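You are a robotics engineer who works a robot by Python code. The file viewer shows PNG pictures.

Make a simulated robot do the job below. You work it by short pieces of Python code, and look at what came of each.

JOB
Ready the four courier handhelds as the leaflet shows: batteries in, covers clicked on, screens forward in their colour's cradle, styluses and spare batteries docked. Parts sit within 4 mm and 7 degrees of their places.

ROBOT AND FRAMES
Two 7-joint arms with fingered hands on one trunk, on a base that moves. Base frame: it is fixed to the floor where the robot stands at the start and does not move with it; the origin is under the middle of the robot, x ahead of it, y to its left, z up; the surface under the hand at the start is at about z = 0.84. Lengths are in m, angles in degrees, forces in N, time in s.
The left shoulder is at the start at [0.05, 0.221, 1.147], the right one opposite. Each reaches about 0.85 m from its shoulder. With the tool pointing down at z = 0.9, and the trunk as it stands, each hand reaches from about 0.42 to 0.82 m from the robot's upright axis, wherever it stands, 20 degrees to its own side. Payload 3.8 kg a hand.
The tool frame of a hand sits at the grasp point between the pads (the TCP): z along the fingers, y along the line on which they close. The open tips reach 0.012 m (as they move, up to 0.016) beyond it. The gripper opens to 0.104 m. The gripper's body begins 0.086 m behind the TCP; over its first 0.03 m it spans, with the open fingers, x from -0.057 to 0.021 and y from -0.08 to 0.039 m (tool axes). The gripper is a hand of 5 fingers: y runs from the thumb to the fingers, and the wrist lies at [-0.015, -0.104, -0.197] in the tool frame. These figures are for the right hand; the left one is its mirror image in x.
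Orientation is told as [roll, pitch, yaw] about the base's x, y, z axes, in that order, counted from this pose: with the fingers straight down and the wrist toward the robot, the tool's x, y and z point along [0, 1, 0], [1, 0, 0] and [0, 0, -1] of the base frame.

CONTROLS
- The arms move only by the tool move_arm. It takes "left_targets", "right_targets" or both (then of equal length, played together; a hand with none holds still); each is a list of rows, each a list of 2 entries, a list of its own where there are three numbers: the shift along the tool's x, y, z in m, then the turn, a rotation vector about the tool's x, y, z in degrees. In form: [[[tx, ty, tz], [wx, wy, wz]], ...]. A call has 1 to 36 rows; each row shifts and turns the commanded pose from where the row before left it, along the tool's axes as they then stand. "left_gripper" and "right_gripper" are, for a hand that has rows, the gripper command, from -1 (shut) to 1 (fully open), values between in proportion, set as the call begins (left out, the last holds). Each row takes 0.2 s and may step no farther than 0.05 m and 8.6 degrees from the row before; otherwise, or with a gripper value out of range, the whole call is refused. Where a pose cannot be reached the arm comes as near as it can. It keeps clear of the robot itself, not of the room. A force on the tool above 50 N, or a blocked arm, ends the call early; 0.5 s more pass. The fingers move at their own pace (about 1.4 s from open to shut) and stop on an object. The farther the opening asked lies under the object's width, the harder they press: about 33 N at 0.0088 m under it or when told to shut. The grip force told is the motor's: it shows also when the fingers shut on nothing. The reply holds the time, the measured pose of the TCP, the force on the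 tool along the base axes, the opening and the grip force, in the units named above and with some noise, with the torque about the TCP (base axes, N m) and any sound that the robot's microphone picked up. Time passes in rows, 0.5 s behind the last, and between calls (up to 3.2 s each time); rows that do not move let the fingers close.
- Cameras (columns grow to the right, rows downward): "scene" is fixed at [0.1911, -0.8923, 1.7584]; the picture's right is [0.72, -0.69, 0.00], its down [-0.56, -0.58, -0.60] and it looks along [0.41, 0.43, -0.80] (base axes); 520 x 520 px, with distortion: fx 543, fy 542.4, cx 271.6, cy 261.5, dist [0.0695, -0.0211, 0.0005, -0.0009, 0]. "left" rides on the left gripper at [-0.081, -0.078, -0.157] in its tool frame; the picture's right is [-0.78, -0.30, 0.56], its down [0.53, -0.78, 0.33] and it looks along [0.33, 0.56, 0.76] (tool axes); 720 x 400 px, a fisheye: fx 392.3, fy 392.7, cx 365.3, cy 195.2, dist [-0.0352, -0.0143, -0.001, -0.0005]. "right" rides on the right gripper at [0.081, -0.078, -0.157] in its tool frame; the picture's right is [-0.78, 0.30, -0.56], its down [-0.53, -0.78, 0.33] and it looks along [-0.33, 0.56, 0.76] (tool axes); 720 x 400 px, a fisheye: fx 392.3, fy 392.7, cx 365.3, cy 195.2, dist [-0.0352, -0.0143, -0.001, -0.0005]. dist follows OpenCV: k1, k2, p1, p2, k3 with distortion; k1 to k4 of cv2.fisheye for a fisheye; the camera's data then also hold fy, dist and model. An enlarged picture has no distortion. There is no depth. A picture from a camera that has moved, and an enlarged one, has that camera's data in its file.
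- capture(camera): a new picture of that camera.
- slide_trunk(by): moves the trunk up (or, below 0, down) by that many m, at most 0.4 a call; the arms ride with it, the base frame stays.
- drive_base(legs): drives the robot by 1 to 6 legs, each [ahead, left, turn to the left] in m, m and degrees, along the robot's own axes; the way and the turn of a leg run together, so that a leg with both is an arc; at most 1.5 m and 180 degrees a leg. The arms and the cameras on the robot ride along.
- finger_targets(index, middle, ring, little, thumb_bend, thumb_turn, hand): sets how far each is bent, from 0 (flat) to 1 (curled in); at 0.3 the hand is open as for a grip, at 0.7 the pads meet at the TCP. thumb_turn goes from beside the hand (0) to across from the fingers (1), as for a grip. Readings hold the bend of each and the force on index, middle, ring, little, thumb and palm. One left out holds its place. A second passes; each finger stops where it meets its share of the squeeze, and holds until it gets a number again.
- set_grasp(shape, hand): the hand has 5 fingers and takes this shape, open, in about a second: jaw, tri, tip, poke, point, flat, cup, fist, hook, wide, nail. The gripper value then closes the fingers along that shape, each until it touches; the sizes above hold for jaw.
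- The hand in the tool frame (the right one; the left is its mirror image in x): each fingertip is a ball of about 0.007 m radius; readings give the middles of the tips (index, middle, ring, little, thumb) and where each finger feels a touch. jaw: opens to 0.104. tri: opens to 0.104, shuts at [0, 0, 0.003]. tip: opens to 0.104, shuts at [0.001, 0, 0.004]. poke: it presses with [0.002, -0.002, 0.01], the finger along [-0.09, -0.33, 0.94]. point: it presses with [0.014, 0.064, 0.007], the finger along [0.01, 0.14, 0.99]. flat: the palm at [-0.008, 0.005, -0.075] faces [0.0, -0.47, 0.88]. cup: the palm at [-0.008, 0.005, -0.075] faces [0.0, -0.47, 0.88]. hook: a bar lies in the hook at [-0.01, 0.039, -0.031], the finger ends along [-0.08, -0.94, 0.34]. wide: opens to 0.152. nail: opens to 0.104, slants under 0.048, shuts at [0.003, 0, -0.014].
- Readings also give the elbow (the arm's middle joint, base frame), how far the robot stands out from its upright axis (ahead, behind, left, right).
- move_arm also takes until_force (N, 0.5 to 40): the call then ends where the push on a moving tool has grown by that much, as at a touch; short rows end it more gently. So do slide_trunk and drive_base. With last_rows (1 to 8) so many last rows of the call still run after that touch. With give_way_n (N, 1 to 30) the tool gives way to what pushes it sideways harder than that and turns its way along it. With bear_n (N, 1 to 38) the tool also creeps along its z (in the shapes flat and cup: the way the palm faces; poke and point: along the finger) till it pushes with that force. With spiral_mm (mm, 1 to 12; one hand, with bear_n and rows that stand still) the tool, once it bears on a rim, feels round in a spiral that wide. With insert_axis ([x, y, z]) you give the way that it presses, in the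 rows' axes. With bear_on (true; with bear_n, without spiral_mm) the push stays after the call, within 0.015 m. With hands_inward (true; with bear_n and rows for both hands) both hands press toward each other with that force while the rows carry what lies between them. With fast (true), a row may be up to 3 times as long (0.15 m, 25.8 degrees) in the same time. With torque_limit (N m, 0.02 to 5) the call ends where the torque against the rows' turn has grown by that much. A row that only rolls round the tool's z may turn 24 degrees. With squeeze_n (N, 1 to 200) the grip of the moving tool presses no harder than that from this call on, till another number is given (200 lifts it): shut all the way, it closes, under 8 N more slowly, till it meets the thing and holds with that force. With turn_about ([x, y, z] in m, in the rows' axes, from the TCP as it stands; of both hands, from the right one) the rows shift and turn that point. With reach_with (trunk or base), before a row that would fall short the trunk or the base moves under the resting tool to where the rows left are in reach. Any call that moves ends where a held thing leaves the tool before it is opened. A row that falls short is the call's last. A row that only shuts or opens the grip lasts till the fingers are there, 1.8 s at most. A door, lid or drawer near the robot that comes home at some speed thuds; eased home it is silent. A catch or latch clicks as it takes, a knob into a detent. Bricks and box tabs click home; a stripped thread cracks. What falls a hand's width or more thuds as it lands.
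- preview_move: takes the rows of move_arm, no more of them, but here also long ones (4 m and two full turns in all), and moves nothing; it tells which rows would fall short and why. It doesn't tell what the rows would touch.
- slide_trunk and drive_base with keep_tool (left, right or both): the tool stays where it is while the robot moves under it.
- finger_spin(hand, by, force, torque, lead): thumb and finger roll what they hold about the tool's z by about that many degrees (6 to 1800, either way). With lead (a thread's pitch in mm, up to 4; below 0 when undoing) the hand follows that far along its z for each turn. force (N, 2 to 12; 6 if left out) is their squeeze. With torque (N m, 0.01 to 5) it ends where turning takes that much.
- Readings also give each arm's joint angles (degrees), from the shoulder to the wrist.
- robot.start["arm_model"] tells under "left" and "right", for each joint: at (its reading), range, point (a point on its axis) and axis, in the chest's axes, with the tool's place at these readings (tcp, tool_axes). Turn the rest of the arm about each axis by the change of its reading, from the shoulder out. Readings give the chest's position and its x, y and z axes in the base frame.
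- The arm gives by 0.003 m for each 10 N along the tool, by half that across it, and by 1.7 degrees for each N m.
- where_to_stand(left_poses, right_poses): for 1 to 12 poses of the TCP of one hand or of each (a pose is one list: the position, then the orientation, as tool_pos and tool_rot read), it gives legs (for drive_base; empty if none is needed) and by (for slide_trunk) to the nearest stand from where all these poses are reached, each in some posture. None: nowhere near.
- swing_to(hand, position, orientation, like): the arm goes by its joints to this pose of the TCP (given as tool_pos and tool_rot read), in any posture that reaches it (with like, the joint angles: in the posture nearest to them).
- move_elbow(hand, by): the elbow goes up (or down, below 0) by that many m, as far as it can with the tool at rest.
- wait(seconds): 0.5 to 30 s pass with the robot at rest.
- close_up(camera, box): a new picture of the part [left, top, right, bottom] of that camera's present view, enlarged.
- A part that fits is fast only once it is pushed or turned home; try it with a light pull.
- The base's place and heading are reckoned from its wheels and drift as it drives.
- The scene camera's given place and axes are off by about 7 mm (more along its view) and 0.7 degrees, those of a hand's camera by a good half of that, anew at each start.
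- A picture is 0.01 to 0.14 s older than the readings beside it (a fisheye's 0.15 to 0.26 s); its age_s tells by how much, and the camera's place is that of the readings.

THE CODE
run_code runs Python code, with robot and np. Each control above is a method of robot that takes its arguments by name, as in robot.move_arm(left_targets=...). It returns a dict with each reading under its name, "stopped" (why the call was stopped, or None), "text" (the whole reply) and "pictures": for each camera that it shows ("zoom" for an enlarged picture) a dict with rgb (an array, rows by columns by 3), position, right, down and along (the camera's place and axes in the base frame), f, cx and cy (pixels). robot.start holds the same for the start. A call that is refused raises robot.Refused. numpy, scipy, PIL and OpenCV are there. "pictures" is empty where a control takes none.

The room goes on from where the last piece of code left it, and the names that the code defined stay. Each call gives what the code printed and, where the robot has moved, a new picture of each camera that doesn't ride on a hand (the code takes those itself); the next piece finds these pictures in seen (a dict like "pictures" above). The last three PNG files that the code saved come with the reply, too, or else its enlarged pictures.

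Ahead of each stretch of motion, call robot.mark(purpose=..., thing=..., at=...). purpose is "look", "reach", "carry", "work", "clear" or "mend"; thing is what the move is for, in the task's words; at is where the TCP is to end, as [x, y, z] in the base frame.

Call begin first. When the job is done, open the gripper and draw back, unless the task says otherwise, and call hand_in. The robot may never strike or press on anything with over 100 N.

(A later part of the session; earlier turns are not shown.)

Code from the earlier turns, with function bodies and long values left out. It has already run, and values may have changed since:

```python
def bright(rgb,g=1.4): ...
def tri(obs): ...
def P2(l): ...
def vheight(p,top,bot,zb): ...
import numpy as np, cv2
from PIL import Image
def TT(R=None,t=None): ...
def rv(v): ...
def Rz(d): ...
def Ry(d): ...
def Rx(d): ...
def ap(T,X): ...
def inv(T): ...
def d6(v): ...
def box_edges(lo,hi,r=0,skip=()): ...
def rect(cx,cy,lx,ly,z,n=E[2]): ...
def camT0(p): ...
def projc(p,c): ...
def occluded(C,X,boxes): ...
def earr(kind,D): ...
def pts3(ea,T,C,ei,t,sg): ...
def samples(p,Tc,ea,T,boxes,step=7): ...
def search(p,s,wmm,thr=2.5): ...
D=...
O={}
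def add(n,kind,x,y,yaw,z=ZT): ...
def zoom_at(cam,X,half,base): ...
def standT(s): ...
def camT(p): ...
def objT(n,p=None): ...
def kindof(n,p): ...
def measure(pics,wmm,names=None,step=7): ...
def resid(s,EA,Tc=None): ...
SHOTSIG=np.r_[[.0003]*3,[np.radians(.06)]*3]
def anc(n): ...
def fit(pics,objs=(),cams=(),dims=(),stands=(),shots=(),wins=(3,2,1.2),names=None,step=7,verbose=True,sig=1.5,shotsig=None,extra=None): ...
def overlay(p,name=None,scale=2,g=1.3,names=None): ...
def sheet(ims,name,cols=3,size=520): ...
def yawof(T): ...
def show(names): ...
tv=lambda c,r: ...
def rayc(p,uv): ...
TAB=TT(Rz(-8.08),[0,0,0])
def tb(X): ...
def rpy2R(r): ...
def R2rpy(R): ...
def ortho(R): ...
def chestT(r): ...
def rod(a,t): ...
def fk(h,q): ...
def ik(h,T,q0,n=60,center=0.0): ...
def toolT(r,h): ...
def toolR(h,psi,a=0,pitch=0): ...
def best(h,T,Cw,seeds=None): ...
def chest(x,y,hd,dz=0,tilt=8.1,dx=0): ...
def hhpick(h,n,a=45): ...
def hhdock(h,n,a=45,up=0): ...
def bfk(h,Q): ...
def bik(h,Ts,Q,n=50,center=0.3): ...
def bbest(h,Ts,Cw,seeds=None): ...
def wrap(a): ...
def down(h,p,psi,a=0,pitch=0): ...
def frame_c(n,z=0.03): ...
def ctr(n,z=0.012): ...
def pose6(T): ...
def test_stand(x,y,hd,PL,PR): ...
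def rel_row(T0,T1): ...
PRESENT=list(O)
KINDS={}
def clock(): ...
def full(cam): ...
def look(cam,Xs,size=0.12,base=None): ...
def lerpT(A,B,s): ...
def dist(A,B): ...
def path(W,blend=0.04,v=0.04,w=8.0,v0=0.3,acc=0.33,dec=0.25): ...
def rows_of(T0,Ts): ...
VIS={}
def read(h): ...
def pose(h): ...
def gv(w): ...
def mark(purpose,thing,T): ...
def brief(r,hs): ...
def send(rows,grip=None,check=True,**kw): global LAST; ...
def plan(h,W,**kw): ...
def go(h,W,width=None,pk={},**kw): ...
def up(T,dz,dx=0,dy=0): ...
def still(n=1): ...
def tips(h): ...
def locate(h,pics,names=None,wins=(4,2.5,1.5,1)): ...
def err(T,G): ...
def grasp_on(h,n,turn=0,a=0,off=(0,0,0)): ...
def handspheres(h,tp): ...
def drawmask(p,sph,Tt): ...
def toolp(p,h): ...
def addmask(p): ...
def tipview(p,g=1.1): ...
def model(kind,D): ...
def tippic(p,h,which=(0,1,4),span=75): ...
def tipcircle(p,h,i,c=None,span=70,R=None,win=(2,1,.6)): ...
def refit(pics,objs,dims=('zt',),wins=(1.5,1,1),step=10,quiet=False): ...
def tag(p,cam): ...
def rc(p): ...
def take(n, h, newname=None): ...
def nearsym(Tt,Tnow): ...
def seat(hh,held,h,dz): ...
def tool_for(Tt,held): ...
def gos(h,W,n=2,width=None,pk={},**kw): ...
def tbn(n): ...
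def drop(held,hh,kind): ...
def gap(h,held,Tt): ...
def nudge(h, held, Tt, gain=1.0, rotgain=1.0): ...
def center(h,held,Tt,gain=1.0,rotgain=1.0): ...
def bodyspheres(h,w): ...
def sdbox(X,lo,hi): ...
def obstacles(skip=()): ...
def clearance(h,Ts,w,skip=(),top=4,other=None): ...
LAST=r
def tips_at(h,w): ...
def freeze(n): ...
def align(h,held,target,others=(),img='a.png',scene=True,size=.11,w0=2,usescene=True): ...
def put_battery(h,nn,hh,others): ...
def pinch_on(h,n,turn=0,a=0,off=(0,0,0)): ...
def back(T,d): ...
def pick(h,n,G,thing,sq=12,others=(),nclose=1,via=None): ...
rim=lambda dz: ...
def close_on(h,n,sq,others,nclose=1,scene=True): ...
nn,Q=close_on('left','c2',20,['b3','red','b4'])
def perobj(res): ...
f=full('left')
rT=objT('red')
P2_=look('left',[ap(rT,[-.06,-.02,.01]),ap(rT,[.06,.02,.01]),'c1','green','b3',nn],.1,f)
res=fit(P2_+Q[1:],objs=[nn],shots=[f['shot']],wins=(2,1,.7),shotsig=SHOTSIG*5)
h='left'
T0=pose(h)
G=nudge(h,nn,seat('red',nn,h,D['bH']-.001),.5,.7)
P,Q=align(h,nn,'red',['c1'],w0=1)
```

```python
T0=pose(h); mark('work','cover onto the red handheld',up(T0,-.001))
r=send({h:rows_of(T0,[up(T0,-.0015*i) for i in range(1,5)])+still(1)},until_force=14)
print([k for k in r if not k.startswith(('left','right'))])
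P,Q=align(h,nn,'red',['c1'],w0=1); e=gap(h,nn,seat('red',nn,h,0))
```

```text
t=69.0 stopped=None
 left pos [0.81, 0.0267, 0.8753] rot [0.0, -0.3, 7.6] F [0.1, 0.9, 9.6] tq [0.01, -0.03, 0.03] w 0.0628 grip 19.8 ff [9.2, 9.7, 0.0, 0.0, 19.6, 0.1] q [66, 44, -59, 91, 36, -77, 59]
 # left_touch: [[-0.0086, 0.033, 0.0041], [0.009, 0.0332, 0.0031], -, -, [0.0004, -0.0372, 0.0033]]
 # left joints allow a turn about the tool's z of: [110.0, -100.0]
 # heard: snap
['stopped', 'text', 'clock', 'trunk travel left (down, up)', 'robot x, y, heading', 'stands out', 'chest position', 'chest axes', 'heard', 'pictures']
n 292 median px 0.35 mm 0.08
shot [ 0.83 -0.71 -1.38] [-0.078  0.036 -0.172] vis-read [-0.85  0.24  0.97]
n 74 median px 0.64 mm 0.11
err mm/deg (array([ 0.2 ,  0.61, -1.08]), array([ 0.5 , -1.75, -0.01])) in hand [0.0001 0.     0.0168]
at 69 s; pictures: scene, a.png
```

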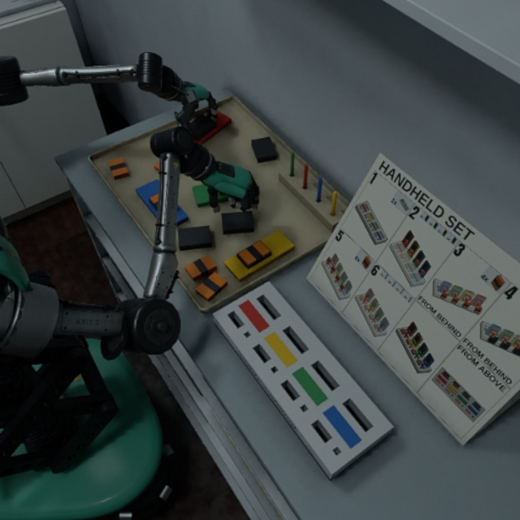

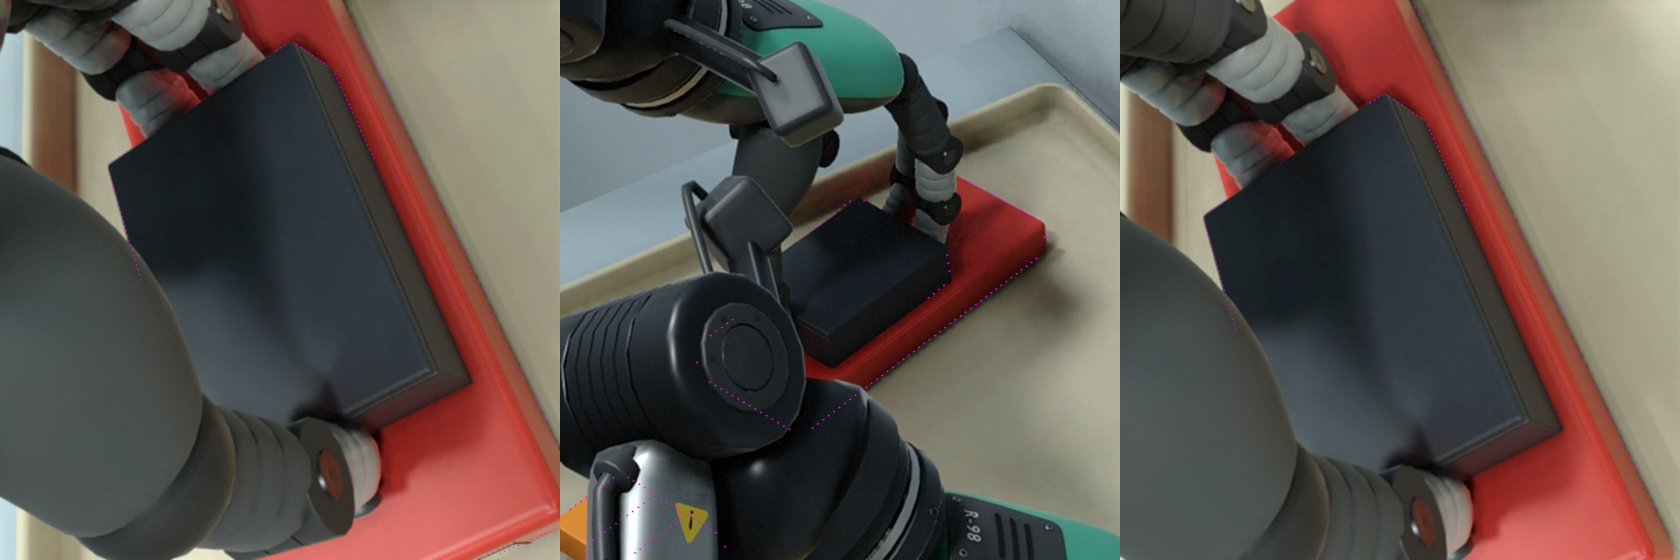

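```python
def unload_release(h,thing,dz,w):
    T0=pose(h); mark('clear',thing,T0)
    r=send({h:rows_of(T0,[up(T0,dz*.6),up(T0,dz)])},check=False)
    return send({h:still(1)},{h:w},check=False)
def unload_release(h,thing,dz,w):
    T0=pose(h); mark('clear',thing,up(T0,.001))
    return send({h:rows_of(T0,[up(T0,dz*.7),up(T0,dz)])+still(1)},{h:w},check=False)
def covered(held,hh,bat):
    PRESENT.remove(held); PRESENT.remove(bat); KINDS[hh]='hhc'
unload_release('left','cover on the red handheld',.0065,.076); covered(nn,'red','br')
GL=grasp_on('left','c1',-90,off=(0,0,.016)); print(clearance('left',GL,.055,['c1']),clearance('left',grasp_on('left','c1',-90,off=(.008,.001,.0165)),.055,['c1']))
TL=pose('left'); pl=path([TL,up(TL,.035),up(GL,.06),up(GL,.035)],blend=[.02,.02]); print(clearance('left',pl[2:],.076,other=('right',pose('right'),.064)))
mark('reach','cover for the blue handheld',GL)
r=send({'left':rows_of(TL,pl)})
robot.mark(purpose='reach',thing='cover for the yellow handheld',at=LAST['right_tool_pos'])
r=robot.set_grasp(shape='tri',hand='right'); LAST=r; brief(r,['right']); print(tips('right'))
P=look('left',['c1','green','rack'],.12); locate('left',P)
R_=look('right',['c3','green','c4','yellow'],.12); locate('right',R_)
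Q=look('scene',['red'],.15); fit(Q,objs=['red'],names=['red'],wins=(2,1,.7))
sheet([tipview(p,g=1.5) for p in P[:1]+Q[:1]+R_[:1]],'a.png',3,560)
```

```text
t=70.1 stopped=None
 left pos [0.8098, 0.0264, 0.8753] rot [0.3, 0.1, 7.5] F [0.0, 0.0, 0.2] tq [0.0, -0.01, 0.01] w 0.0761 grip 0.0 ff [0.0, 0.0, 0.0, 0.1, 0.1, 0.1] q [66, 44, -59, 91, 36, -78, 58]
 # left joints allow a turn about the tool's z of: [110.0, -100.0]
{'rim': -3.6, 'top': 4.0, 'wall': 7.2, 'green': 70.0} {'rim': -5.2, 'top': 4.5, 'wall': 5.4, 'green': 77.6}
{'wall': -2.6, 'red': 24.3, 'rim': 25.0, 'c1': 28.4}
t=72.4 stopped=None
 left pos [0.8826, -0.1308, 0.8943] rot [-0.2, -0.2, -28.4] F [0.9, -0.3, 0.7] tq [-0.02, -0.01, 0.02] w 0.0766 grip 0.0 ff [0.0, 0.0, 0.0, 0.0, 0.0, 0.1] q [79, 16, -59, 50, 53, -60, 11]
 # left joints allow a turn about the tool's z of: [30.0, -60.0]
t=73.3 stopped=None
 right pos [0.6776, -0.2673, 0.9065] rot [0.0, -0.3, -36.4] F [0.5, -1.0, -0.1] tq [0.03, -0.01, 0.01] w 0.0959 grip 0.0 ff [0.1, 0.1, 0.0, 0.0, 0.0, 0.1] q [51, 12, -43, 101, 4, -109, 63]
[[ 0.0081  0.0575  0.0026]
 [-0.0082  0.0544  0.004 ]
 [-0.0257 -0.0072 -0.0554]
 [-0.0362 -0.0081 -0.0617]
 [ 0.     -0.0597  0.0024]]
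n 702 median px 0.26 mm 0.11
shot [ 0.63 -0.61 -0.62] [ 0.016 -0.118  0.105] vis-read [-1.01 -0.03  2.22]
n 719 median px 0.22 mm 0.05
shot [2.2  0.06 0.62] [ 0.157 -0.042  0.075] vis-read [ 0.4   1.01 -1.11]
n 123 median px 0.23 mm 0.11
at 73 s; pictures: scene, a.png
```

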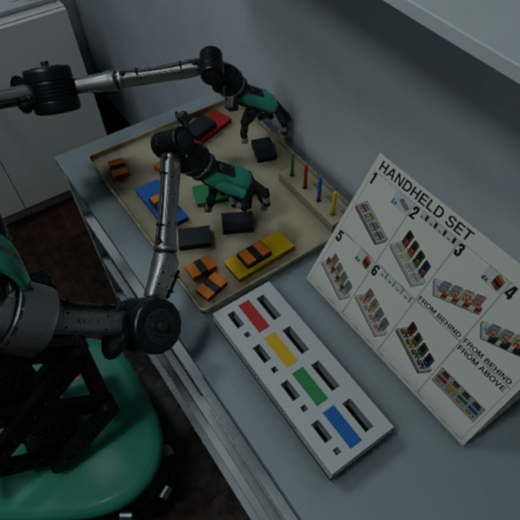

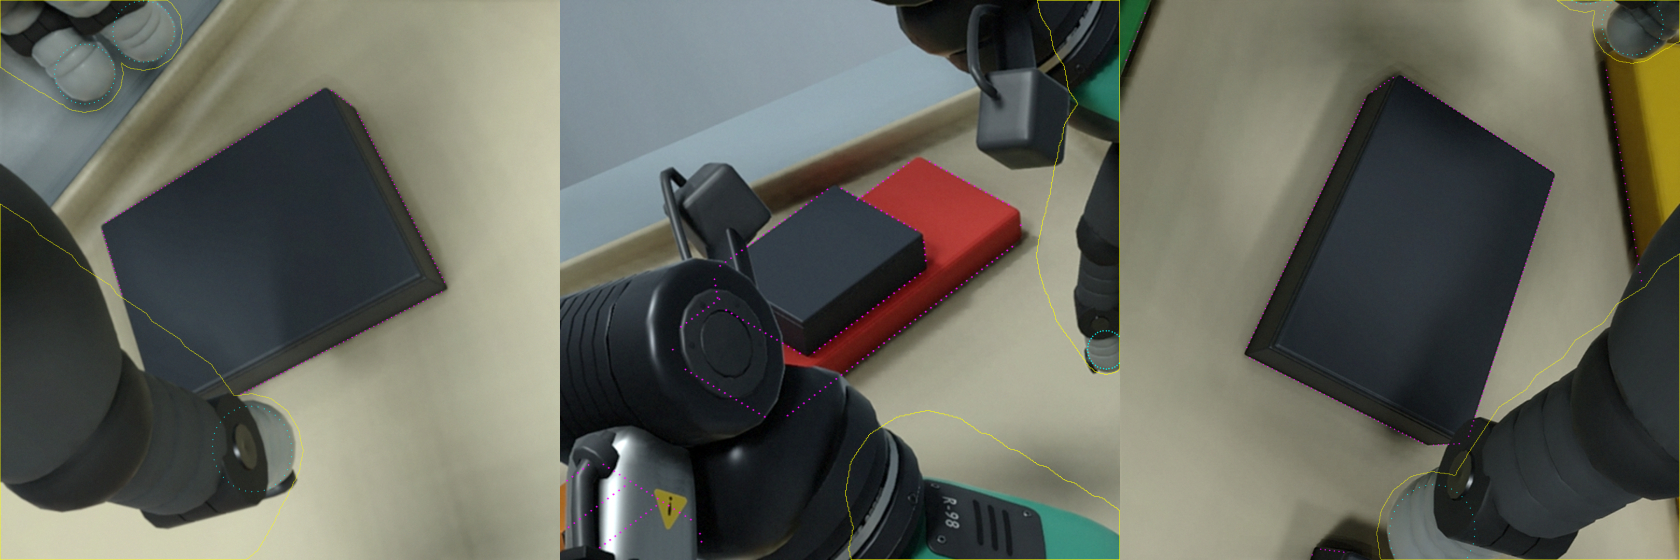

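```python
f=full('left'); A_=look('left',[ap(TAB,[.935,-.04,D['zt']+.01])],.13,f)[0]; B_=look('scene',[ap(TAB,[.935,-.06,D['zt']+.01])],.1)[0]
def drawlines(p,lines,g=1.5):
    im=cv2.resize(bright(p['rgb'],g),(1040,1040),interpolation=cv2.INTER_CUBIC); s=1040/p['rgb'].shape[0]
    for (x,z,col) in lines:
        for u in projc(p,ap(inv(camT(p))@TAB,[[x,y,z] for y in np.arange(-.12,.04,.006)])): cv2.circle(im,tuple(int(v) for v in (u+.5)*s),2,col,-1)
    return im
z=D['zt']; lines=[(.933,z,(255,0,0)),(.943,z+.012,(0,255,0)),(.958,z-.003,(0,0,255))]
Image.fromarray(drawlines(A_,lines)).save('a.png'); Image.fromarray(drawlines(B_,lines)).save('b.png')
```

```text
at 73 s; pictures: a.png, b.png
```

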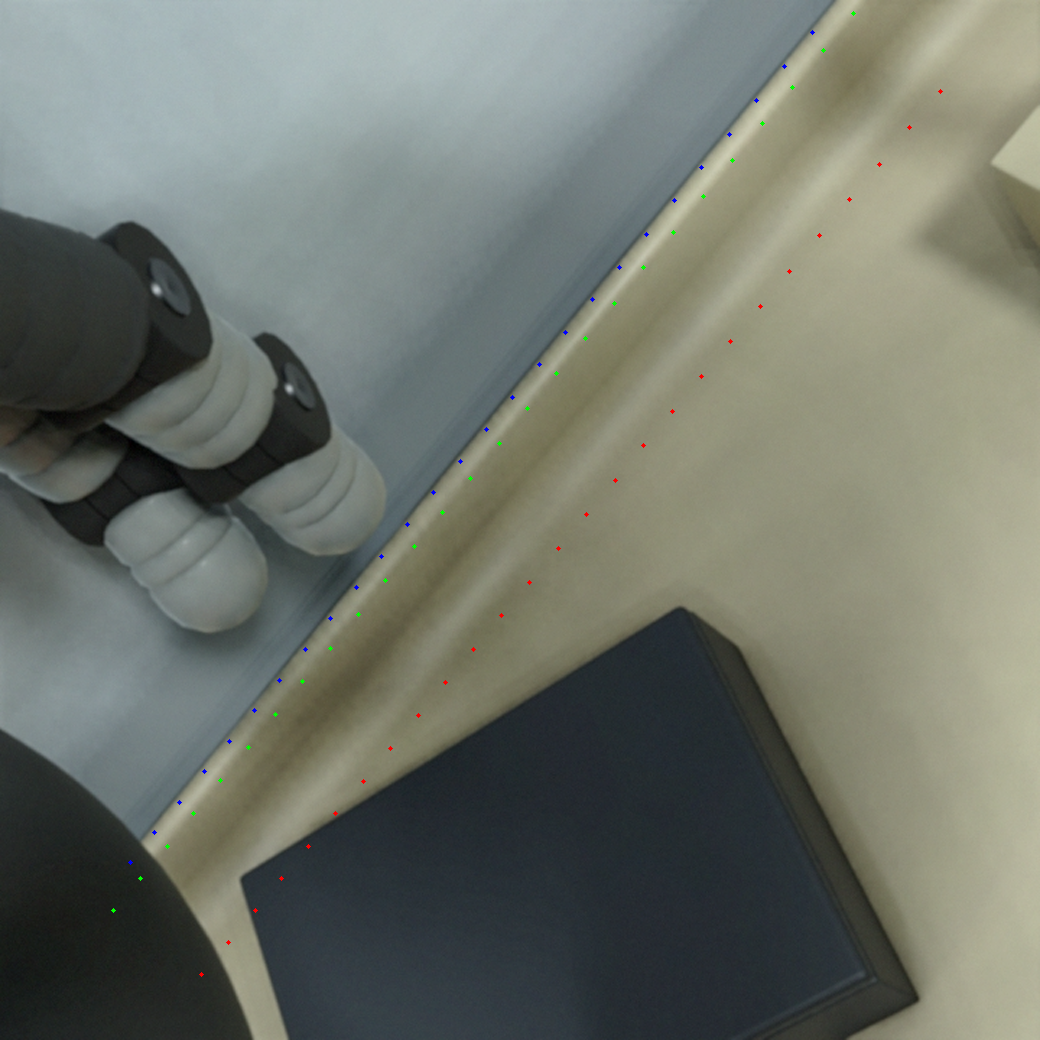

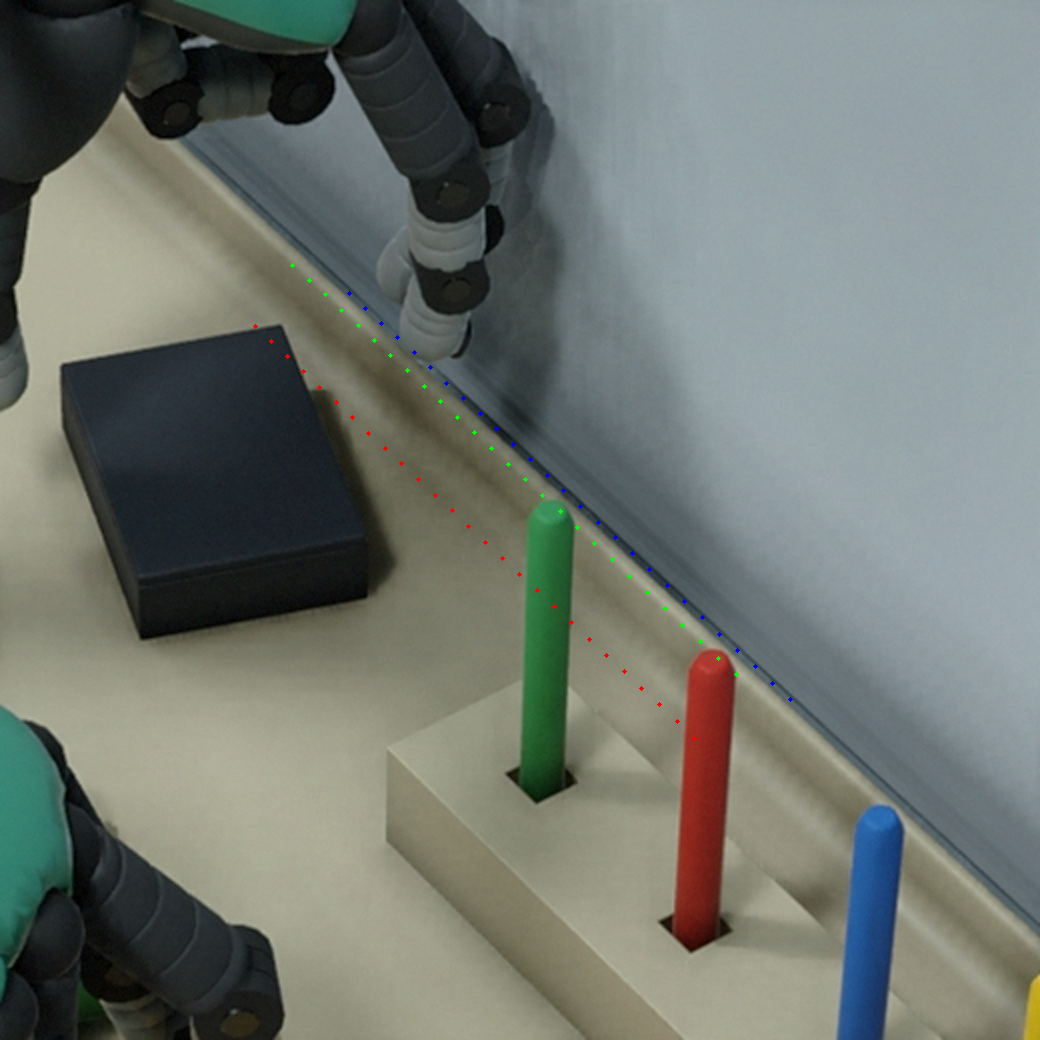

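```python
s9=open('/workdir/coll.py').read().replace("[.958,-2,0]","[.961,-2,0]").replace("[.933,-.33,0],[.945","[.940,-.33,0],[.949")
_ta=tips_at; exec(s9); tips_at=_ta
GL=grasp_on('left','c1',-90,off=(-.006,0,.016)); GR=grasp_on('right','c3',0,off=(0,0,.016))
cl=clearance('left',GL,.055,['c1'],other=('right',GR,.076)); cr=clearance('right',GR,.076,['c3']); print(cl,cr); assert min(cl.values())>1 and min(cr.values())>1
TL=pose('left'); TR=pose('right')
pl=path([TL,up(GL,.02),GL],v=.009,blend=.01); pr=path([TR,up(GR,.02),GR],v=.011,blend=.01)
mark('reach','covers for the yellow and blue handhelds',GR)
r=send({'left':rows_of(TL,pl),'right':rows_of(TR,pr)},{'left':.055,'right':.076})
P=look('left',['c1','green','rack'],.12); T=locate('left',P); print(err(T,GL))
R_=look('right',['c3','green','c4','yellow'],.12); T=locate('right',R_); print(err(T,GR))
sheet([tipview(p,g=1.5) for p in P[:1]+R_[:1]],'a.png',2,560)
```

```text
{'top': 4.0, 'rim': 4.8, 'wall': 12.3, 'hand': 53.9} {'top': 4.0, 'c4': 6.4, 'by': 29.8, 'yellow': 29.9}
t=75.3 stopped=None
 left pos [0.8805, -0.1362, 0.8595] rot [0.0, 0.1, -28.3] F [-1.1, 0.4, 2.1] tq [-0.01, -0.09, -0.01] w 0.0549 grip 0.0 ff [0.0, 2.4, 0.0, 0.0, 0.0, 0.0] q [77, 14, -59, 47, 51, -56, 11]
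 right pos [0.6785, -0.2628, 0.8609] rot [0.2, 0.1, -36.4] F [0.3, -0.2, -0.1] tq [-0.01, -0.02, -0.02] w 0.0770 grip 0.1 ff [0.0, 0.0, 0.1, 0.0, 0.0, 0.0] q [48, 13, -45, 98, 3, -104, 65]
 # left_touch: [-, [0.008, 0.0489, -0.0016], -, -, -]
 # left joints allow a turn about the tool's z of: [20.0, -50.0]
 # right joints allow a turn about the tool's z of: [20.0, -180.0]
n 484 median px 0.34 mm 0.13
shot [ 0.58 -0.89 -0.75] [ 0.133 -0.249 -0.153] vis-read [-0.83  0.26  1.43]
(array([ 0.17, -0.21,  0.76]), array([-0.11, -0.24,  0.11]))
n 614 median px 0.30 mm 0.07
shot [ 1.32 -0.4   1.64] [ 0.207 -0.069  0.197] vis-read [-0.35 -1.57 -0.48]
(array([-0.05,  0.41,  0.25]), array([ 0.21, -0.14,  0.04]))
at 75 s; pictures: scene, a.png
```

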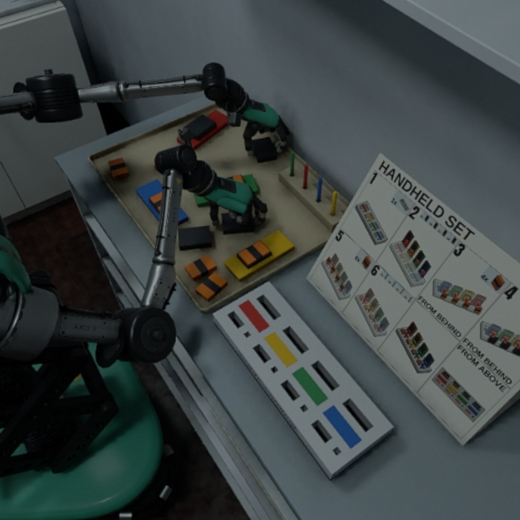

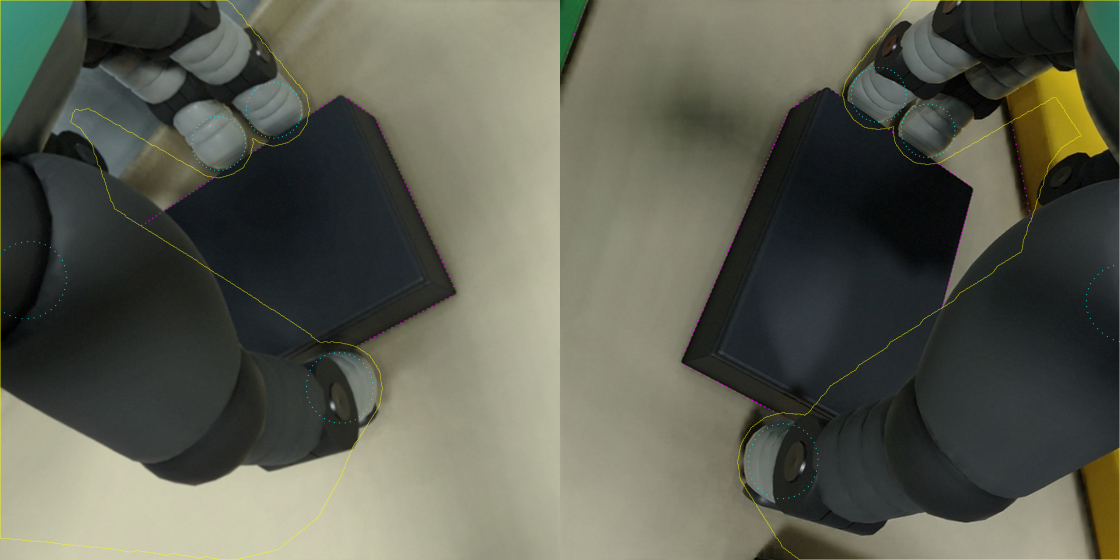

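```python
r=send({'left':still(1),'right':still(1)},{'left':0.0,'right':0.0},check=False,squeeze_n=20)
def reg(h,n,others,scene=True):
    f=full(h); P=look(h,[n]+list(others),.11,f)
    for p in P: p['skip']=[n]
    locate(h,P); nn=take(n,h); Q=look(h,[nn],.11)+(look('scene',[nn],.12) if scene else [])
    fit(Q,objs=[nn],names=[nn],wins=(3,2,1,.7)); print('in hand',O[nn]['T'][:3,3],'moved',err(pose(h)@O[nn]['T'],objT(n)))
    return nn,Q
nl,Ql=reg('left','c1',['green','rack']); nr,Qr=reg('right','c3',['green','c4','yellow'])
assert 0.055<LAST['right_width']<0.07 and 0.035<LAST['left_width']<0.05
G=tool_for(seat('yellow',nr,'right',D['bH']+.004),nr); T0=pose('right')
pr=path([T0,up(T0,.058),up(G,.018),G],blend=[.025,.012],v=.03); c=clearance('right',pr,.068,other=('left',pose('left'),.05)); print(c); assert min(c.values())>1
mark('carry','cover onto the yellow handheld',up(G,-.018))
r=send({'right':rows_of(T0,pr)+still(3)})
P,Q=align('right',nr,'yellow',['c4','b7','green']); e=gap('right',nr,seat('yellow',nr,'right',D['bH']))
```

```text
t=76.8 stopped=None
 left pos [0.88, -0.1347, 0.8579] rot [0.1, 0.3, -28.4] F [0.0, -0.3, 0.8] tq [-0.03, -0.01, 0.01] w 0.0415 grip 19.6 ff [9.8, 9.3, 0.0, 0.1, 19.1, 0.0] q [77, 14, -59, 47, 51, -57, 11]
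 right pos [0.6783, -0.2644, 0.8613] rot [0.2, 0.2, -36.4] F [-0.6, -0.7, 0.3] tq [-0.01, 0.0, -0.01] w 0.0637 grip 19.8 ff [8.8, 9.7, 0.0, 0.1, 18.5, 0.0] q [48, 13, -45, 98, 3, -104, 65]
 # left_mean force: [0.09, 0.04, 0.91]
 # left_touch: [[-0.0071, 0.0243, 0.0046], [0.0092, 0.024, 0.0035], -, -, [0.0007, -0.0251, 0.0028]]
 # right_mean force: [0.16, 0.05, 0.07]
 # right_touch: [[0.0097, 0.0335, 0.0038], [-0.0075, 0.0342, 0.0039], -, -, [0.0007, -0.0359, 0.0023]]
 # left joints allow a turn about the tool's z of: [20.0, -50.0]
 # right joints allow a turn about the tool's z of: [20.0, -180.0]
n 307 median px 0.57 mm 0.26
shot [-1.   -1.22 -1.23] [ 0.091 -0.131  0.085] vis-read [ 0.95 -0.03  2.78]
n 114 median px 0.32 mm 0.07
in hand [0.0073 0.0015 0.0174] moved (array([ 3.37,  1.46, -0.89]), array([-0.81, -1.94, -0.6 ]))
n 464 median px 0.33 mm 0.07
shot [0.69 0.59 1.16] [0.139 0.056 0.091] vis-read [ 0.1   0.01 -1.24]
n 147 median px 0.13 mm 0.03
in hand [-0.0002 -0.0011  0.0153] moved (array([-0.81,  0.94,  0.58]), array([-0.11, -0.43, -0.2 ]))
{'top': 12.3, 'by': 12.9, 'c4': 13.0, 'yellow': 13.7}
t=79.3 stopped=None
 right pos [0.6394, -0.3625, 0.8956] rot [0.2, 0.7, -6.5] F [-0.4, -0.2, -0.3] tq [-0.01, -0.01, 0.0] w 0.0636 grip 20.1 ff [8.8, 9.7, 0.1, 0.0, 18.5, 0.0] q [39, 35, -28, 114, 30, -89, 33]
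 # left_mean force: [-0.2, -0.33, 0.23]
 # left_touch: [[-0.0092, 0.0238, 0.0044], [0.0087, 0.0239, 0.0023], -, -, [-0.0004, -0.0254, 0.0033]]
 # right_mean force: [-0.1, 0.23, -0.35]
 # right_touch: [[0.0077, 0.0346, 0.0044], [-0.0091, 0.0333, 0.0038], -, -, [0.0006, -0.0344, 0.0029]]
 # right joints allow a turn about the tool's z of: [50.0, -200.0]
n 992 median px 0.21 mm 0.07
shot [-0.18  1.25  0.36] [0.015 0.011 0.043] vis-read [-0.13  0.05 -1.63]
n 152 median px 0.84 mm 0.15
err mm/deg (array([-0.58,  1.25,  3.28]), array([-2.17, -1.92, -1.15])) in hand [-0.0003 -0.0015  0.016 ]
at 79 s; pictures: scene, a.png
```

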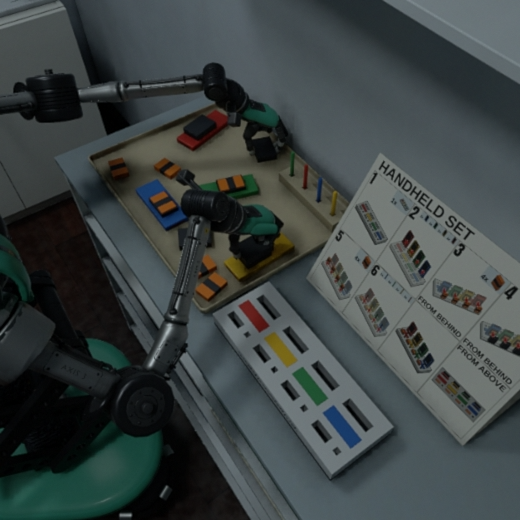

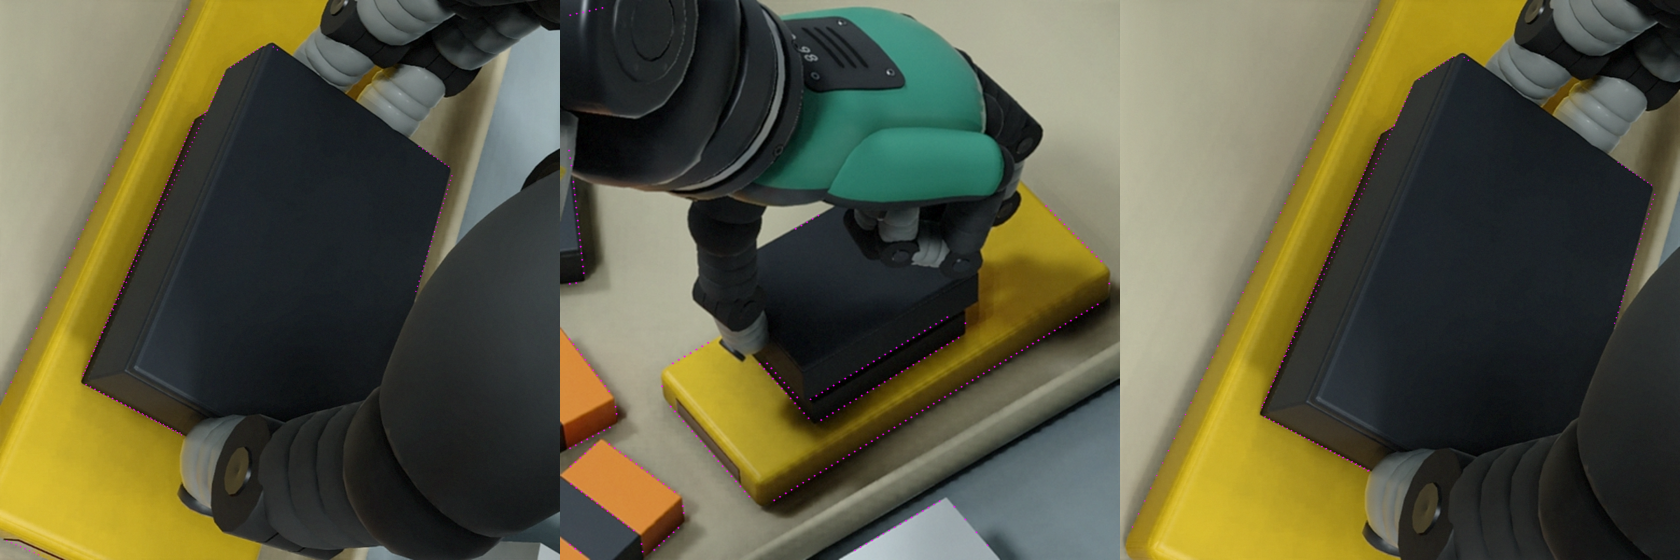

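```python
def behind_mask(p,target):
    # pixels covered by the dark frame of the target handheld
    T=inv(camT(p))@objT(target,p); x,l,w=D['fx'],D['fL']+.001,D['fW']+.001
    C=[[x+a*l/2,b*w/2,z] for a in(-1,1) for b in(-1,1) for z in(D['hH'],D['hH']+D['fH'])]
    m=np.zeros(p['rgb'].shape[:2],np.uint8); cv2.fillConvexPoly(m,cv2.convexHull(projc(p,ap(T,C)).astype(np.int32)),1); return cv2.dilate(m,np.ones((5,5),np.uint8))>0
def align_cover(h,held,target,others,Q0,img='a.png'):
    f=full(h); tT=objT(target); P=look(h,[held,ap(tT,[-.05,0,.01]),ap(tT,[.06,0,.01])]+list(others),.11,f)
    for p in P: p['skip']=[held]
    locate(h,P)
    Q=look(h,[held],.11,f)+look('scene',[held],.12)
    for p in Q: p['mask']=p['mask']|behind_mask(p,target)
    T0=O[held]['T'].copy(); res=fit(Q,objs=[held],names=[held],wins=(1,.6,.5)); perobj(res); print('change in hand',err(O[held]['T'],T0))
    if img: sheet([overlay(p,g=1.5) for p in Q+P[1:2]],img,3,560)
    return P,Q
fit(Qr,objs=[nr],names=[nr],wins=(3,2,1,.7)); print(O[nr]['T'][:3,3])
P,Q=align_cover('right',nr,'yellow',['c4','b7','green'],Qr); e=gap('right',nr,seat('yellow',nr,'right',D['bH']))
```

```text
n 147 median px 0.13 mm 0.03
[-0.0002 -0.0011  0.0153]
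n 1220 median px 0.37 mm 0.10
shot [-0.17  1.25  0.27] [0.007 0.016 0.041] vis-read [-0.2   0.06 -1.55]
n 47 median px 0.07 mm 0.01
{('right', 'c3h'): (43, 0.01), ('scene', 'c3h'): (4, 0.02)}
change in hand (array([-0.17,  0.  ,  0.29]), array([-0.08,  0.09,  0.42]))
err mm/deg (array([-0.27,  1.11,  3.8 ]), array([ 0.31,  0.18, -0.86])) in hand [-0.0004 -0.0011  0.0156]
at 79 s; pictures: a.png
```

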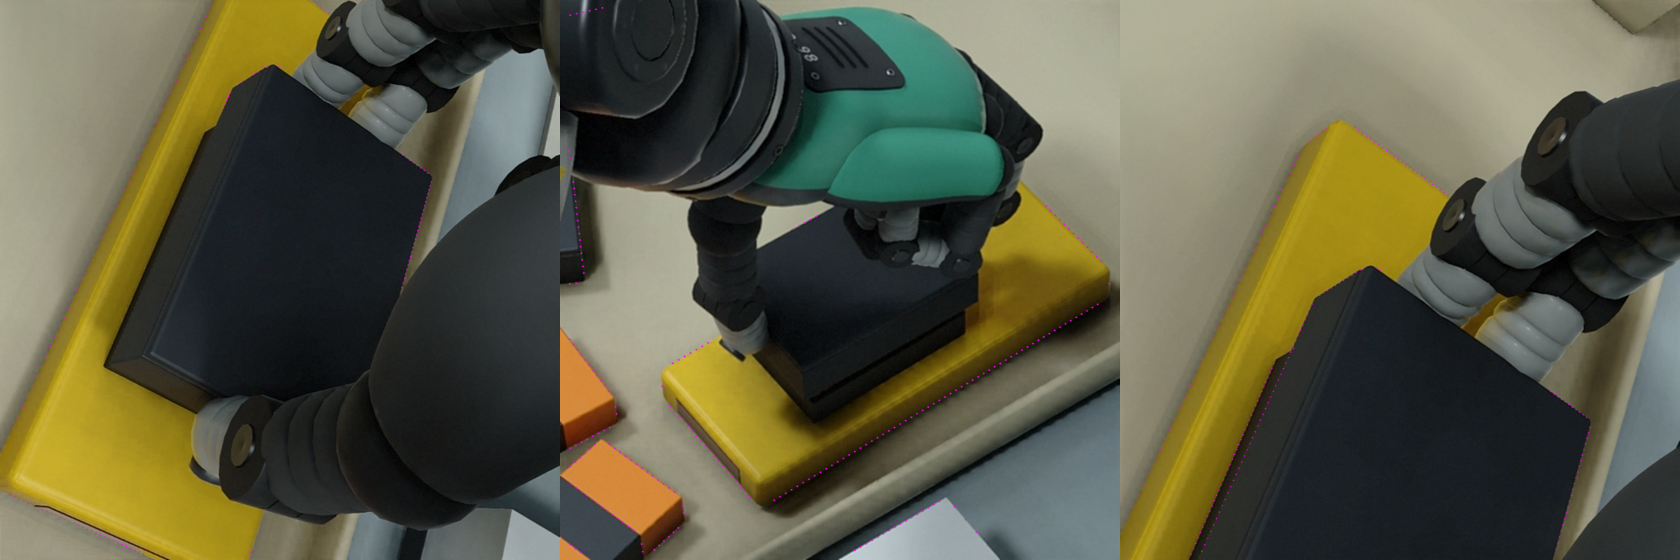

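```python
def loc_cover(h,held,target,others):
    f=full(h); tT=objT(target); P=look(h,[held,ap(tT,[-.05,0,.01]),ap(tT,[.06,0,.01])]+list(others),.11,f)
    for p in P: p['skip']=[held]
    locate(h,P); return P
def put_cover(h,nn,hh,others,first=True):
    if first:
        center(h,nn,seat(hh,nn,h,D['bH']+.001),.8,.8); P=loc_cover(h,nn,hh,others)
    e=gap(h,nn,seat(hh,nn,h,D['bH']))
    if np.abs(e[0][:2]).max()>.9: print('not centred'); return False
    T0=pose(h); G=nudge(h,nn,seat(hh,nn,h,D['bH']-.001),.6,.5)
    mark('work','cover onto the %s handheld'%hh,up(G,-.013))
    r=send({h:rows_of(T0,[G]+[up(G,-d) for d in(.002,.005,.008,.011,.0135,.0155,.0175,.019,.0205)])+still(1)},until_force=11)
    P=loc_cover(h,nn,hh,others); gap(h,nn,seat(hh,nn,h,0)); sheet([overlay(p,g=1.5) for p in P[:1]+look('scene',[nn],.14)],'a.png',2,560)
    return 'heard' in r and 'snap' in r['heard']
ok=put_cover('right',nr,'yellow',['c4','b7','green']); print(ok)
```

```text
t=80.2 stopped=None
 right pos [0.6408, -0.3624, 0.8922] rot [-0.2, 0.3, -5.7] F [0.1, 0.8, 0.3] tq [0.0, 0.02, -0.03] w 0.0636 grip 19.7 ff [8.8, 9.7, 0.1, 0.0, 18.5, 0.0] q [38, 35, -28, 115, 30, -88, 32]
 # left_mean force: [-0.01, -0.01, 0.0]
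 # left_touch: [[-0.0092, 0.0238, 0.0041], [0.0092, 0.0233, 0.0029], -, -, [0.0001, -0.0245, 0.003]]
 # right_mean force: [-0.32, -0.11, -0.11]
 # right_touch: [[0.0083, 0.0344, 0.0034], [-0.0093, 0.0338, 0.004], -, -, [-0.0003, -0.0344, 0.0032]]
 # right joints allow a turn about the tool's z of: [50.0, -200.0]
n 1223 median px 0.41 mm 0.10
shot [-0.69  0.09 -0.79] [ 0.009 -0.038 -0.015] vis-read [-1.61 -0.85 -0.91]
err mm/deg (array([-0.18,  0.19,  1.03]), array([-0.05, -0.16, -0.06])) in hand [-0.0004 -0.0011  0.0156]
t=82.8 stopped=None
 right pos [0.6404, -0.3645, 0.8754] rot [-0.1, -0.1, -5.7] F [-1.5, -0.6, 11.4] tq [0.02, 0.09, 0.03] w 0.0633 grip 19.9 ff [8.5, 9.9, 0.0, 0.0, 19.0, 0.1] q [36, 36, -29, 114, 28, -86, 32]
 # left_touch: [[-0.0093, 0.0244, 0.0039], [0.009, 0.0247, 0.0028], -, -, [-0.0001, -0.0245, 0.0035]]
 # right_touch: [[0.0082, 0.0328, 0.0044], [-0.0092, 0.0336, 0.0024], -, -, [0.0, -0.0353, 0.0029]]
 # right joints allow a turn about the tool's z of: [50.0, -200.0]
 # heard: snap
n 1043 median px 0.36 mm 0.12
shot [1.18 0.28 0.35] [-0.012  0.132  0.102] vis-read [-0.67  0.9  -0.54]
err mm/deg (array([ 0.44, -0.15, -1.31]), array([-0.  , -0.5 , -0.09])) in hand [-0.0004 -0.0011  0.0156]
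True
at 83 s; pictures: scene, a.png
```

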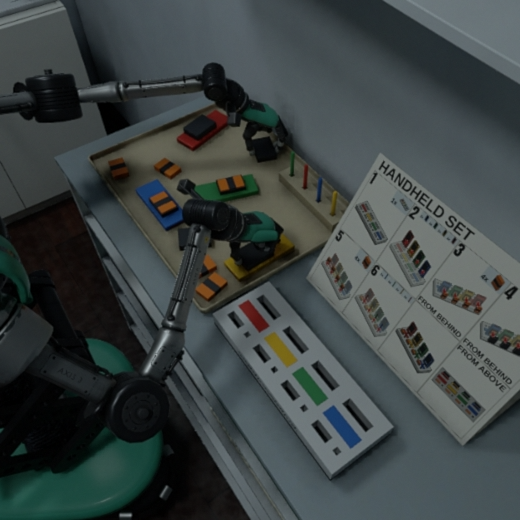

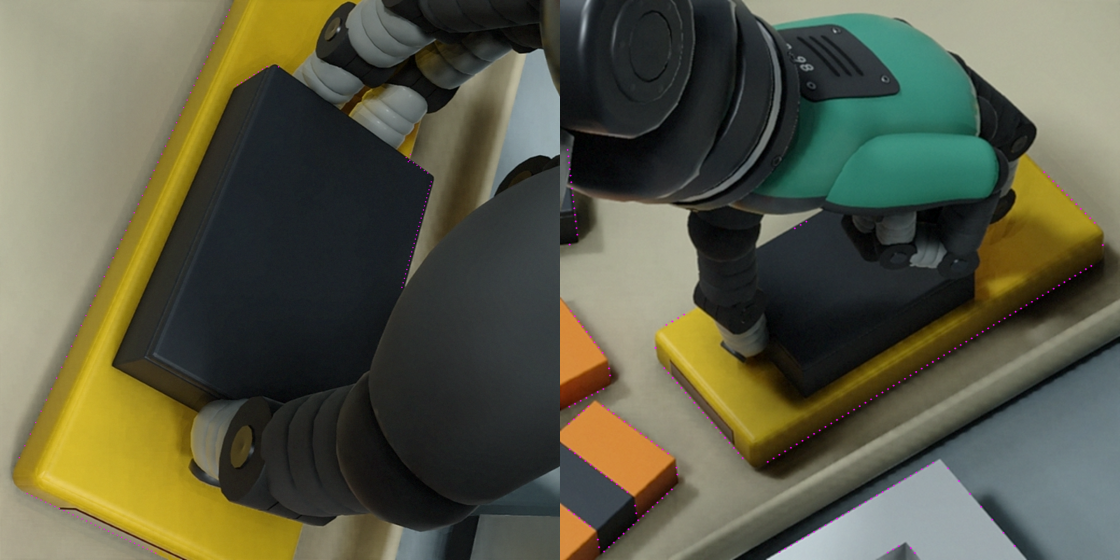

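```python
CW=inv(TAB)@standT(1)@chestT(LAST); print(CW[:3,3],yawof(CW))
GA=TT(toolR('left',90),[-.005,0,.013])                       # left tool in the handheld's frame
GB=TT(np.array([[0,-1,0],[0,0,1],[-1,0,0.]]).T,[.0642,0,.008])   # right tool in the handheld's frame
cands=[(x,y,z,ps,a,pt) for x in(.60,.66,.72) for y in(-.16,-.08,0) for z in(.95,1.0) for ps in(-60,-40,-20) for a in(-30,-45,-60) for pt in(0,20)]
As=[down('left',c[:3],c[3],c[4],c[5]) for c in cands]; Bs=[A@inv(GA)@GB for A in As]
sl,Ql_,pl_=bbest('left',As,CW,seeds=[[60,45,-58,95,35,-70,55],[60,30,-40,80,20,-50,100]]); sr,Qr_,pr_=bbest('right',Bs,CW,seeds=[[45,45,-40,110,35,-80,30],[50,40,-50,100,50,-60,-30]])
sc=np.minimum(sl,sr)
for i in np.argsort(-sc)[:14]: print(cands[i],'%.0f %.0f'%(sl[i],sr[i]),Ql_[i].round(),Qr_[i].round(),'elbows',pl_[i,3].round(2),pr_[i,3].round(2))
print(toolR('left',0,0,20)[:,2])
```

```text
[ 0.1707 -0.0725  1.1529] -2.9727224741556566
(0.72, -0.16, 0.95, -20, -60, 0) 55 50 [ 61.  32. -57.  89.  91. -38.  36.] [ 55.  43. -34.  94. 105. -62. -46.] elbows [0.45 0.27 1.  ] [ 0.37 -0.49  1.01]
(0.72, -0.16, 1.0, -20, -60, 0) 53 50 [ 64.  32. -54.  91.  88. -43.  42.] [ 61.  43. -33.  94. 106. -65. -41.] elbows [0.45 0.27 1.02] [ 0.38 -0.49  1.03]
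(0.72, 0, 1.0, -20, -60, 0) 51 49 [ 51.  48. -36.  93. 105. -54.  23.] [ 69.  27. -47.  95.  88. -55. -24.] elbows [0.39 0.34 1.01] [ 0.44 -0.42  1.03]
(0.72, 0, 0.95, -20, -60, 0) 53 49 [ 47.  46. -37.  91. 107. -52.  16.] [ 64.  28. -49.  95.  88. -51. -28.] elbows [0.38 0.34 1.  ] [ 0.42 -0.42  1.01]
(0.72, -0.16, 1.0, -20, -45, 0) 51 49 [ 68.  29. -54.  93.  73. -55.  48.] [ 45.  42. -21.  95. 115. -60. -54.] elbows [0.47 0.25 1.03] [ 0.35 -0.49  0.99]
(0.72, -0.16, 0.95, -20, -45, 0) 52 48 [ 67.  31. -61.  92.  74. -47.  47.] [ 40.  40. -21.  93. 116. -59. -61.] elbows [0.46 0.26 1.03] [ 0.33 -0.48  0.97]
(0.72, -0.08, 1.0, -20, -60, 0) 50 48 [ 56.  39. -43.  94.  95. -50.  33.] [ 64.  36. -40.  96.  97. -60. -32.] elbows [0.42 0.31 1.  ] [ 0.41 -0.46  1.03]
(0.72, -0.08, 0.95, -20, -60, 0) 52 48 [ 52.  39. -44.  92.  96. -46.  26.] [ 59.  36. -41.  96.  96. -57. -37.] elbows [0.41 0.3  0.99] [ 0.4  -0.46  1.01]
(0.72, 0, 0.95, -20, -45, 0) 48 47 [ 55.  50. -45.  96.  93. -53.  25.] [ 51.  31. -43.  97. 102. -40. -48.] elbows [0.4  0.35 1.02] [ 0.39 -0.44  0.97]
(0.72, -0.08, 0.95, -20, -45, 0) 48 47 [ 59.  40. -50.  96.  81. -51.  36.] [ 45.  37. -32.  97. 110. -49. -55.] elbows [0.43 0.31 1.01] [ 0.36 -0.47  0.97]
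(0.72, 0, 1.0, -20, -45, 0) 46 45 [ 60.  50. -43.  98.  93. -57.  30.] [ 56.  31. -41.  99.  99. -43. -39.] elbows [0.41 0.35 1.04] [ 0.4  -0.44  0.99]
(0.72, -0.08, 1.0, -20, -45, 0) 47 45 [ 64.  40. -48.  97.  82. -56.  40.] [ 50.  37. -31.  99. 108. -51. -47.] elbows [0.44 0.31 1.03] [ 0.37 -0.47  0.98]
(0.72, -0.08, 1.0, -20, -30, 0) 45 46 [ 72.  38. -55.  99.  71. -64.  45.] [ 36.  29. -19.  97. 118. -52. -66.] elbows [0.46 0.3  1.06] [ 0.34 -0.44  0.93]
(0.72, -0.08, 0.95, -20, -30, 0) 45 44 [ 66.  39. -56.  99.  68. -60.  43.] [ 32.  27. -19.  93. 120. -54. -74.] elbows [0.45 0.3  1.03] [ 0.32 -0.43  0.92]
[-0.342   0.     -0.9397]
at 83 s; pictures: none, as the robot has not moved
```

```python
unload_release('right','cover on the yellow handheld',.007,.076); covered(nr,'yellow','by')
HA=TAB@down('left',[.70,-.12,.99],-25,-60); HB=HA@inv(GA)@GB
def tup(T,dz,dx=0,dy=0): return TT(None,TAB[:3,:3]@np.array([dx,dy,dz]))@T
SB=tup(back(HB,.05),-.02,0,-.15)
T0=pose('right'); pr=path([T0,up(T0,.06),SB],blend=[.035]); c=clearance('right',pr[2:],.076,other=('left',pose('left'),.05)); print(len(pr),c); assert min(c.values())>1
mark('clear','wait for the hand-over of the handhelds',SB)
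r=send({'right':rows_of(T0,pr)})
f=full('left'); Image.fromarray(tipview(f)).save('b.png')
P=look('left',[nl,'green','rack',ap(objT('rack'),[0,.09,0]),'yellow'],.12,f); Q=look('scene',[nl,'rack','green'],.13)
for p in P: p['skip']=[nl]
res=fit(P,shots=[f['shot']],wins=(3,2,1),shotsig=SHOTSIG*5); perobj(res)
for p in P: p['skip']=[]
locate('left',P[1:]); 
Q=look('scene',[nl,'rack','green'],.13)
res=fit(P[:1]+Q,objs=[nl],wins=(3,2,1,.7)); perobj(res); print(O[nl]['T'][:3,3],err(pose('left')@O[nl]['T'],objT('c1')))
sheet([overlay(p,g=1.5) for p in P[:3]+Q],'a.png',3,520)
```

```text
t=83.9 stopped=None
 right pos [0.6395, -0.3633, 0.8771] rot [-0.1, 0.3, -5.7] F [0.5, 0.9, 0.9] tq [0.01, 0.0, -0.01] w 0.0767 grip 0.1 ff [0.0, 0.0, 0.0, 0.0, 0.0, 0.0] q [37, 36, -29, 114, 29, -86, 32]
 # left_touch: [[-0.0095, 0.0239, 0.0045], [0.0095, 0.0242, 0.0028], -, -, [-0.0003, -0.0243, 0.0031]]
 # right joints allow a turn about the tool's z of: [50.0, -200.0]
13 {'yellow': 55.3, 'b8': 81.0, 'rim': 82.2, 'dock': 84.4}
t=86.9 stopped=None
 right pos [0.6203, -0.4179, 1.0698] rot [0.4, -29.8, 57.3] F [-0.3, -0.1, -0.5] tq [0.02, -0.02, -0.03] w 0.0768 grip 0.0 ff [0.0, 0.0, 0.1, 0.1, 0.0, 0.0] q [46, 40, 1, 95, 98, -88, -42]
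 # left_touch: [[-0.0087, 0.0238, 0.0039], [0.0089, 0.0231, 0.0027], -, -, [0.0002, -0.0247, 0.0032]]
 # right joints allow a turn about the tool's z of: [210.0, -130.0]
n 383 median px 0.83 mm 0.30
{('left', 'green'): (181, 0.62), ('left', 'bg'): (135, 0.22), ('left', 'rack'): (67, 0.16)}
n 513 median px 0.46 mm 0.20
shot [ 0.08 -1.31 -1.12] [-0.165 -0.007 -0.058] vis-read [-0.44 -0.3   1.59]
n 478 median px 0.17 mm 0.06
{('left', 'c1h'): (70, 0.01), ('scene', 'red'): (32, 0.24), ('scene', 'green'): (183, 0.08), ('scene', 'bg'): (82, 0.07), ('scene', 'c1h'): (39, 0.08), ('scene', 'rack'): (29, 0.05), ('scene', 'blue'): (15, 0.08), ('scene', 'c4'): (28, 0.03)}
[ 0.0061 -0.0001  0.0152] (array([0.23, 0.67, 0.19]), array([-0.04, -0.16,  0.61]))
at 87 s; pictures: scene, b.png, a.png
```

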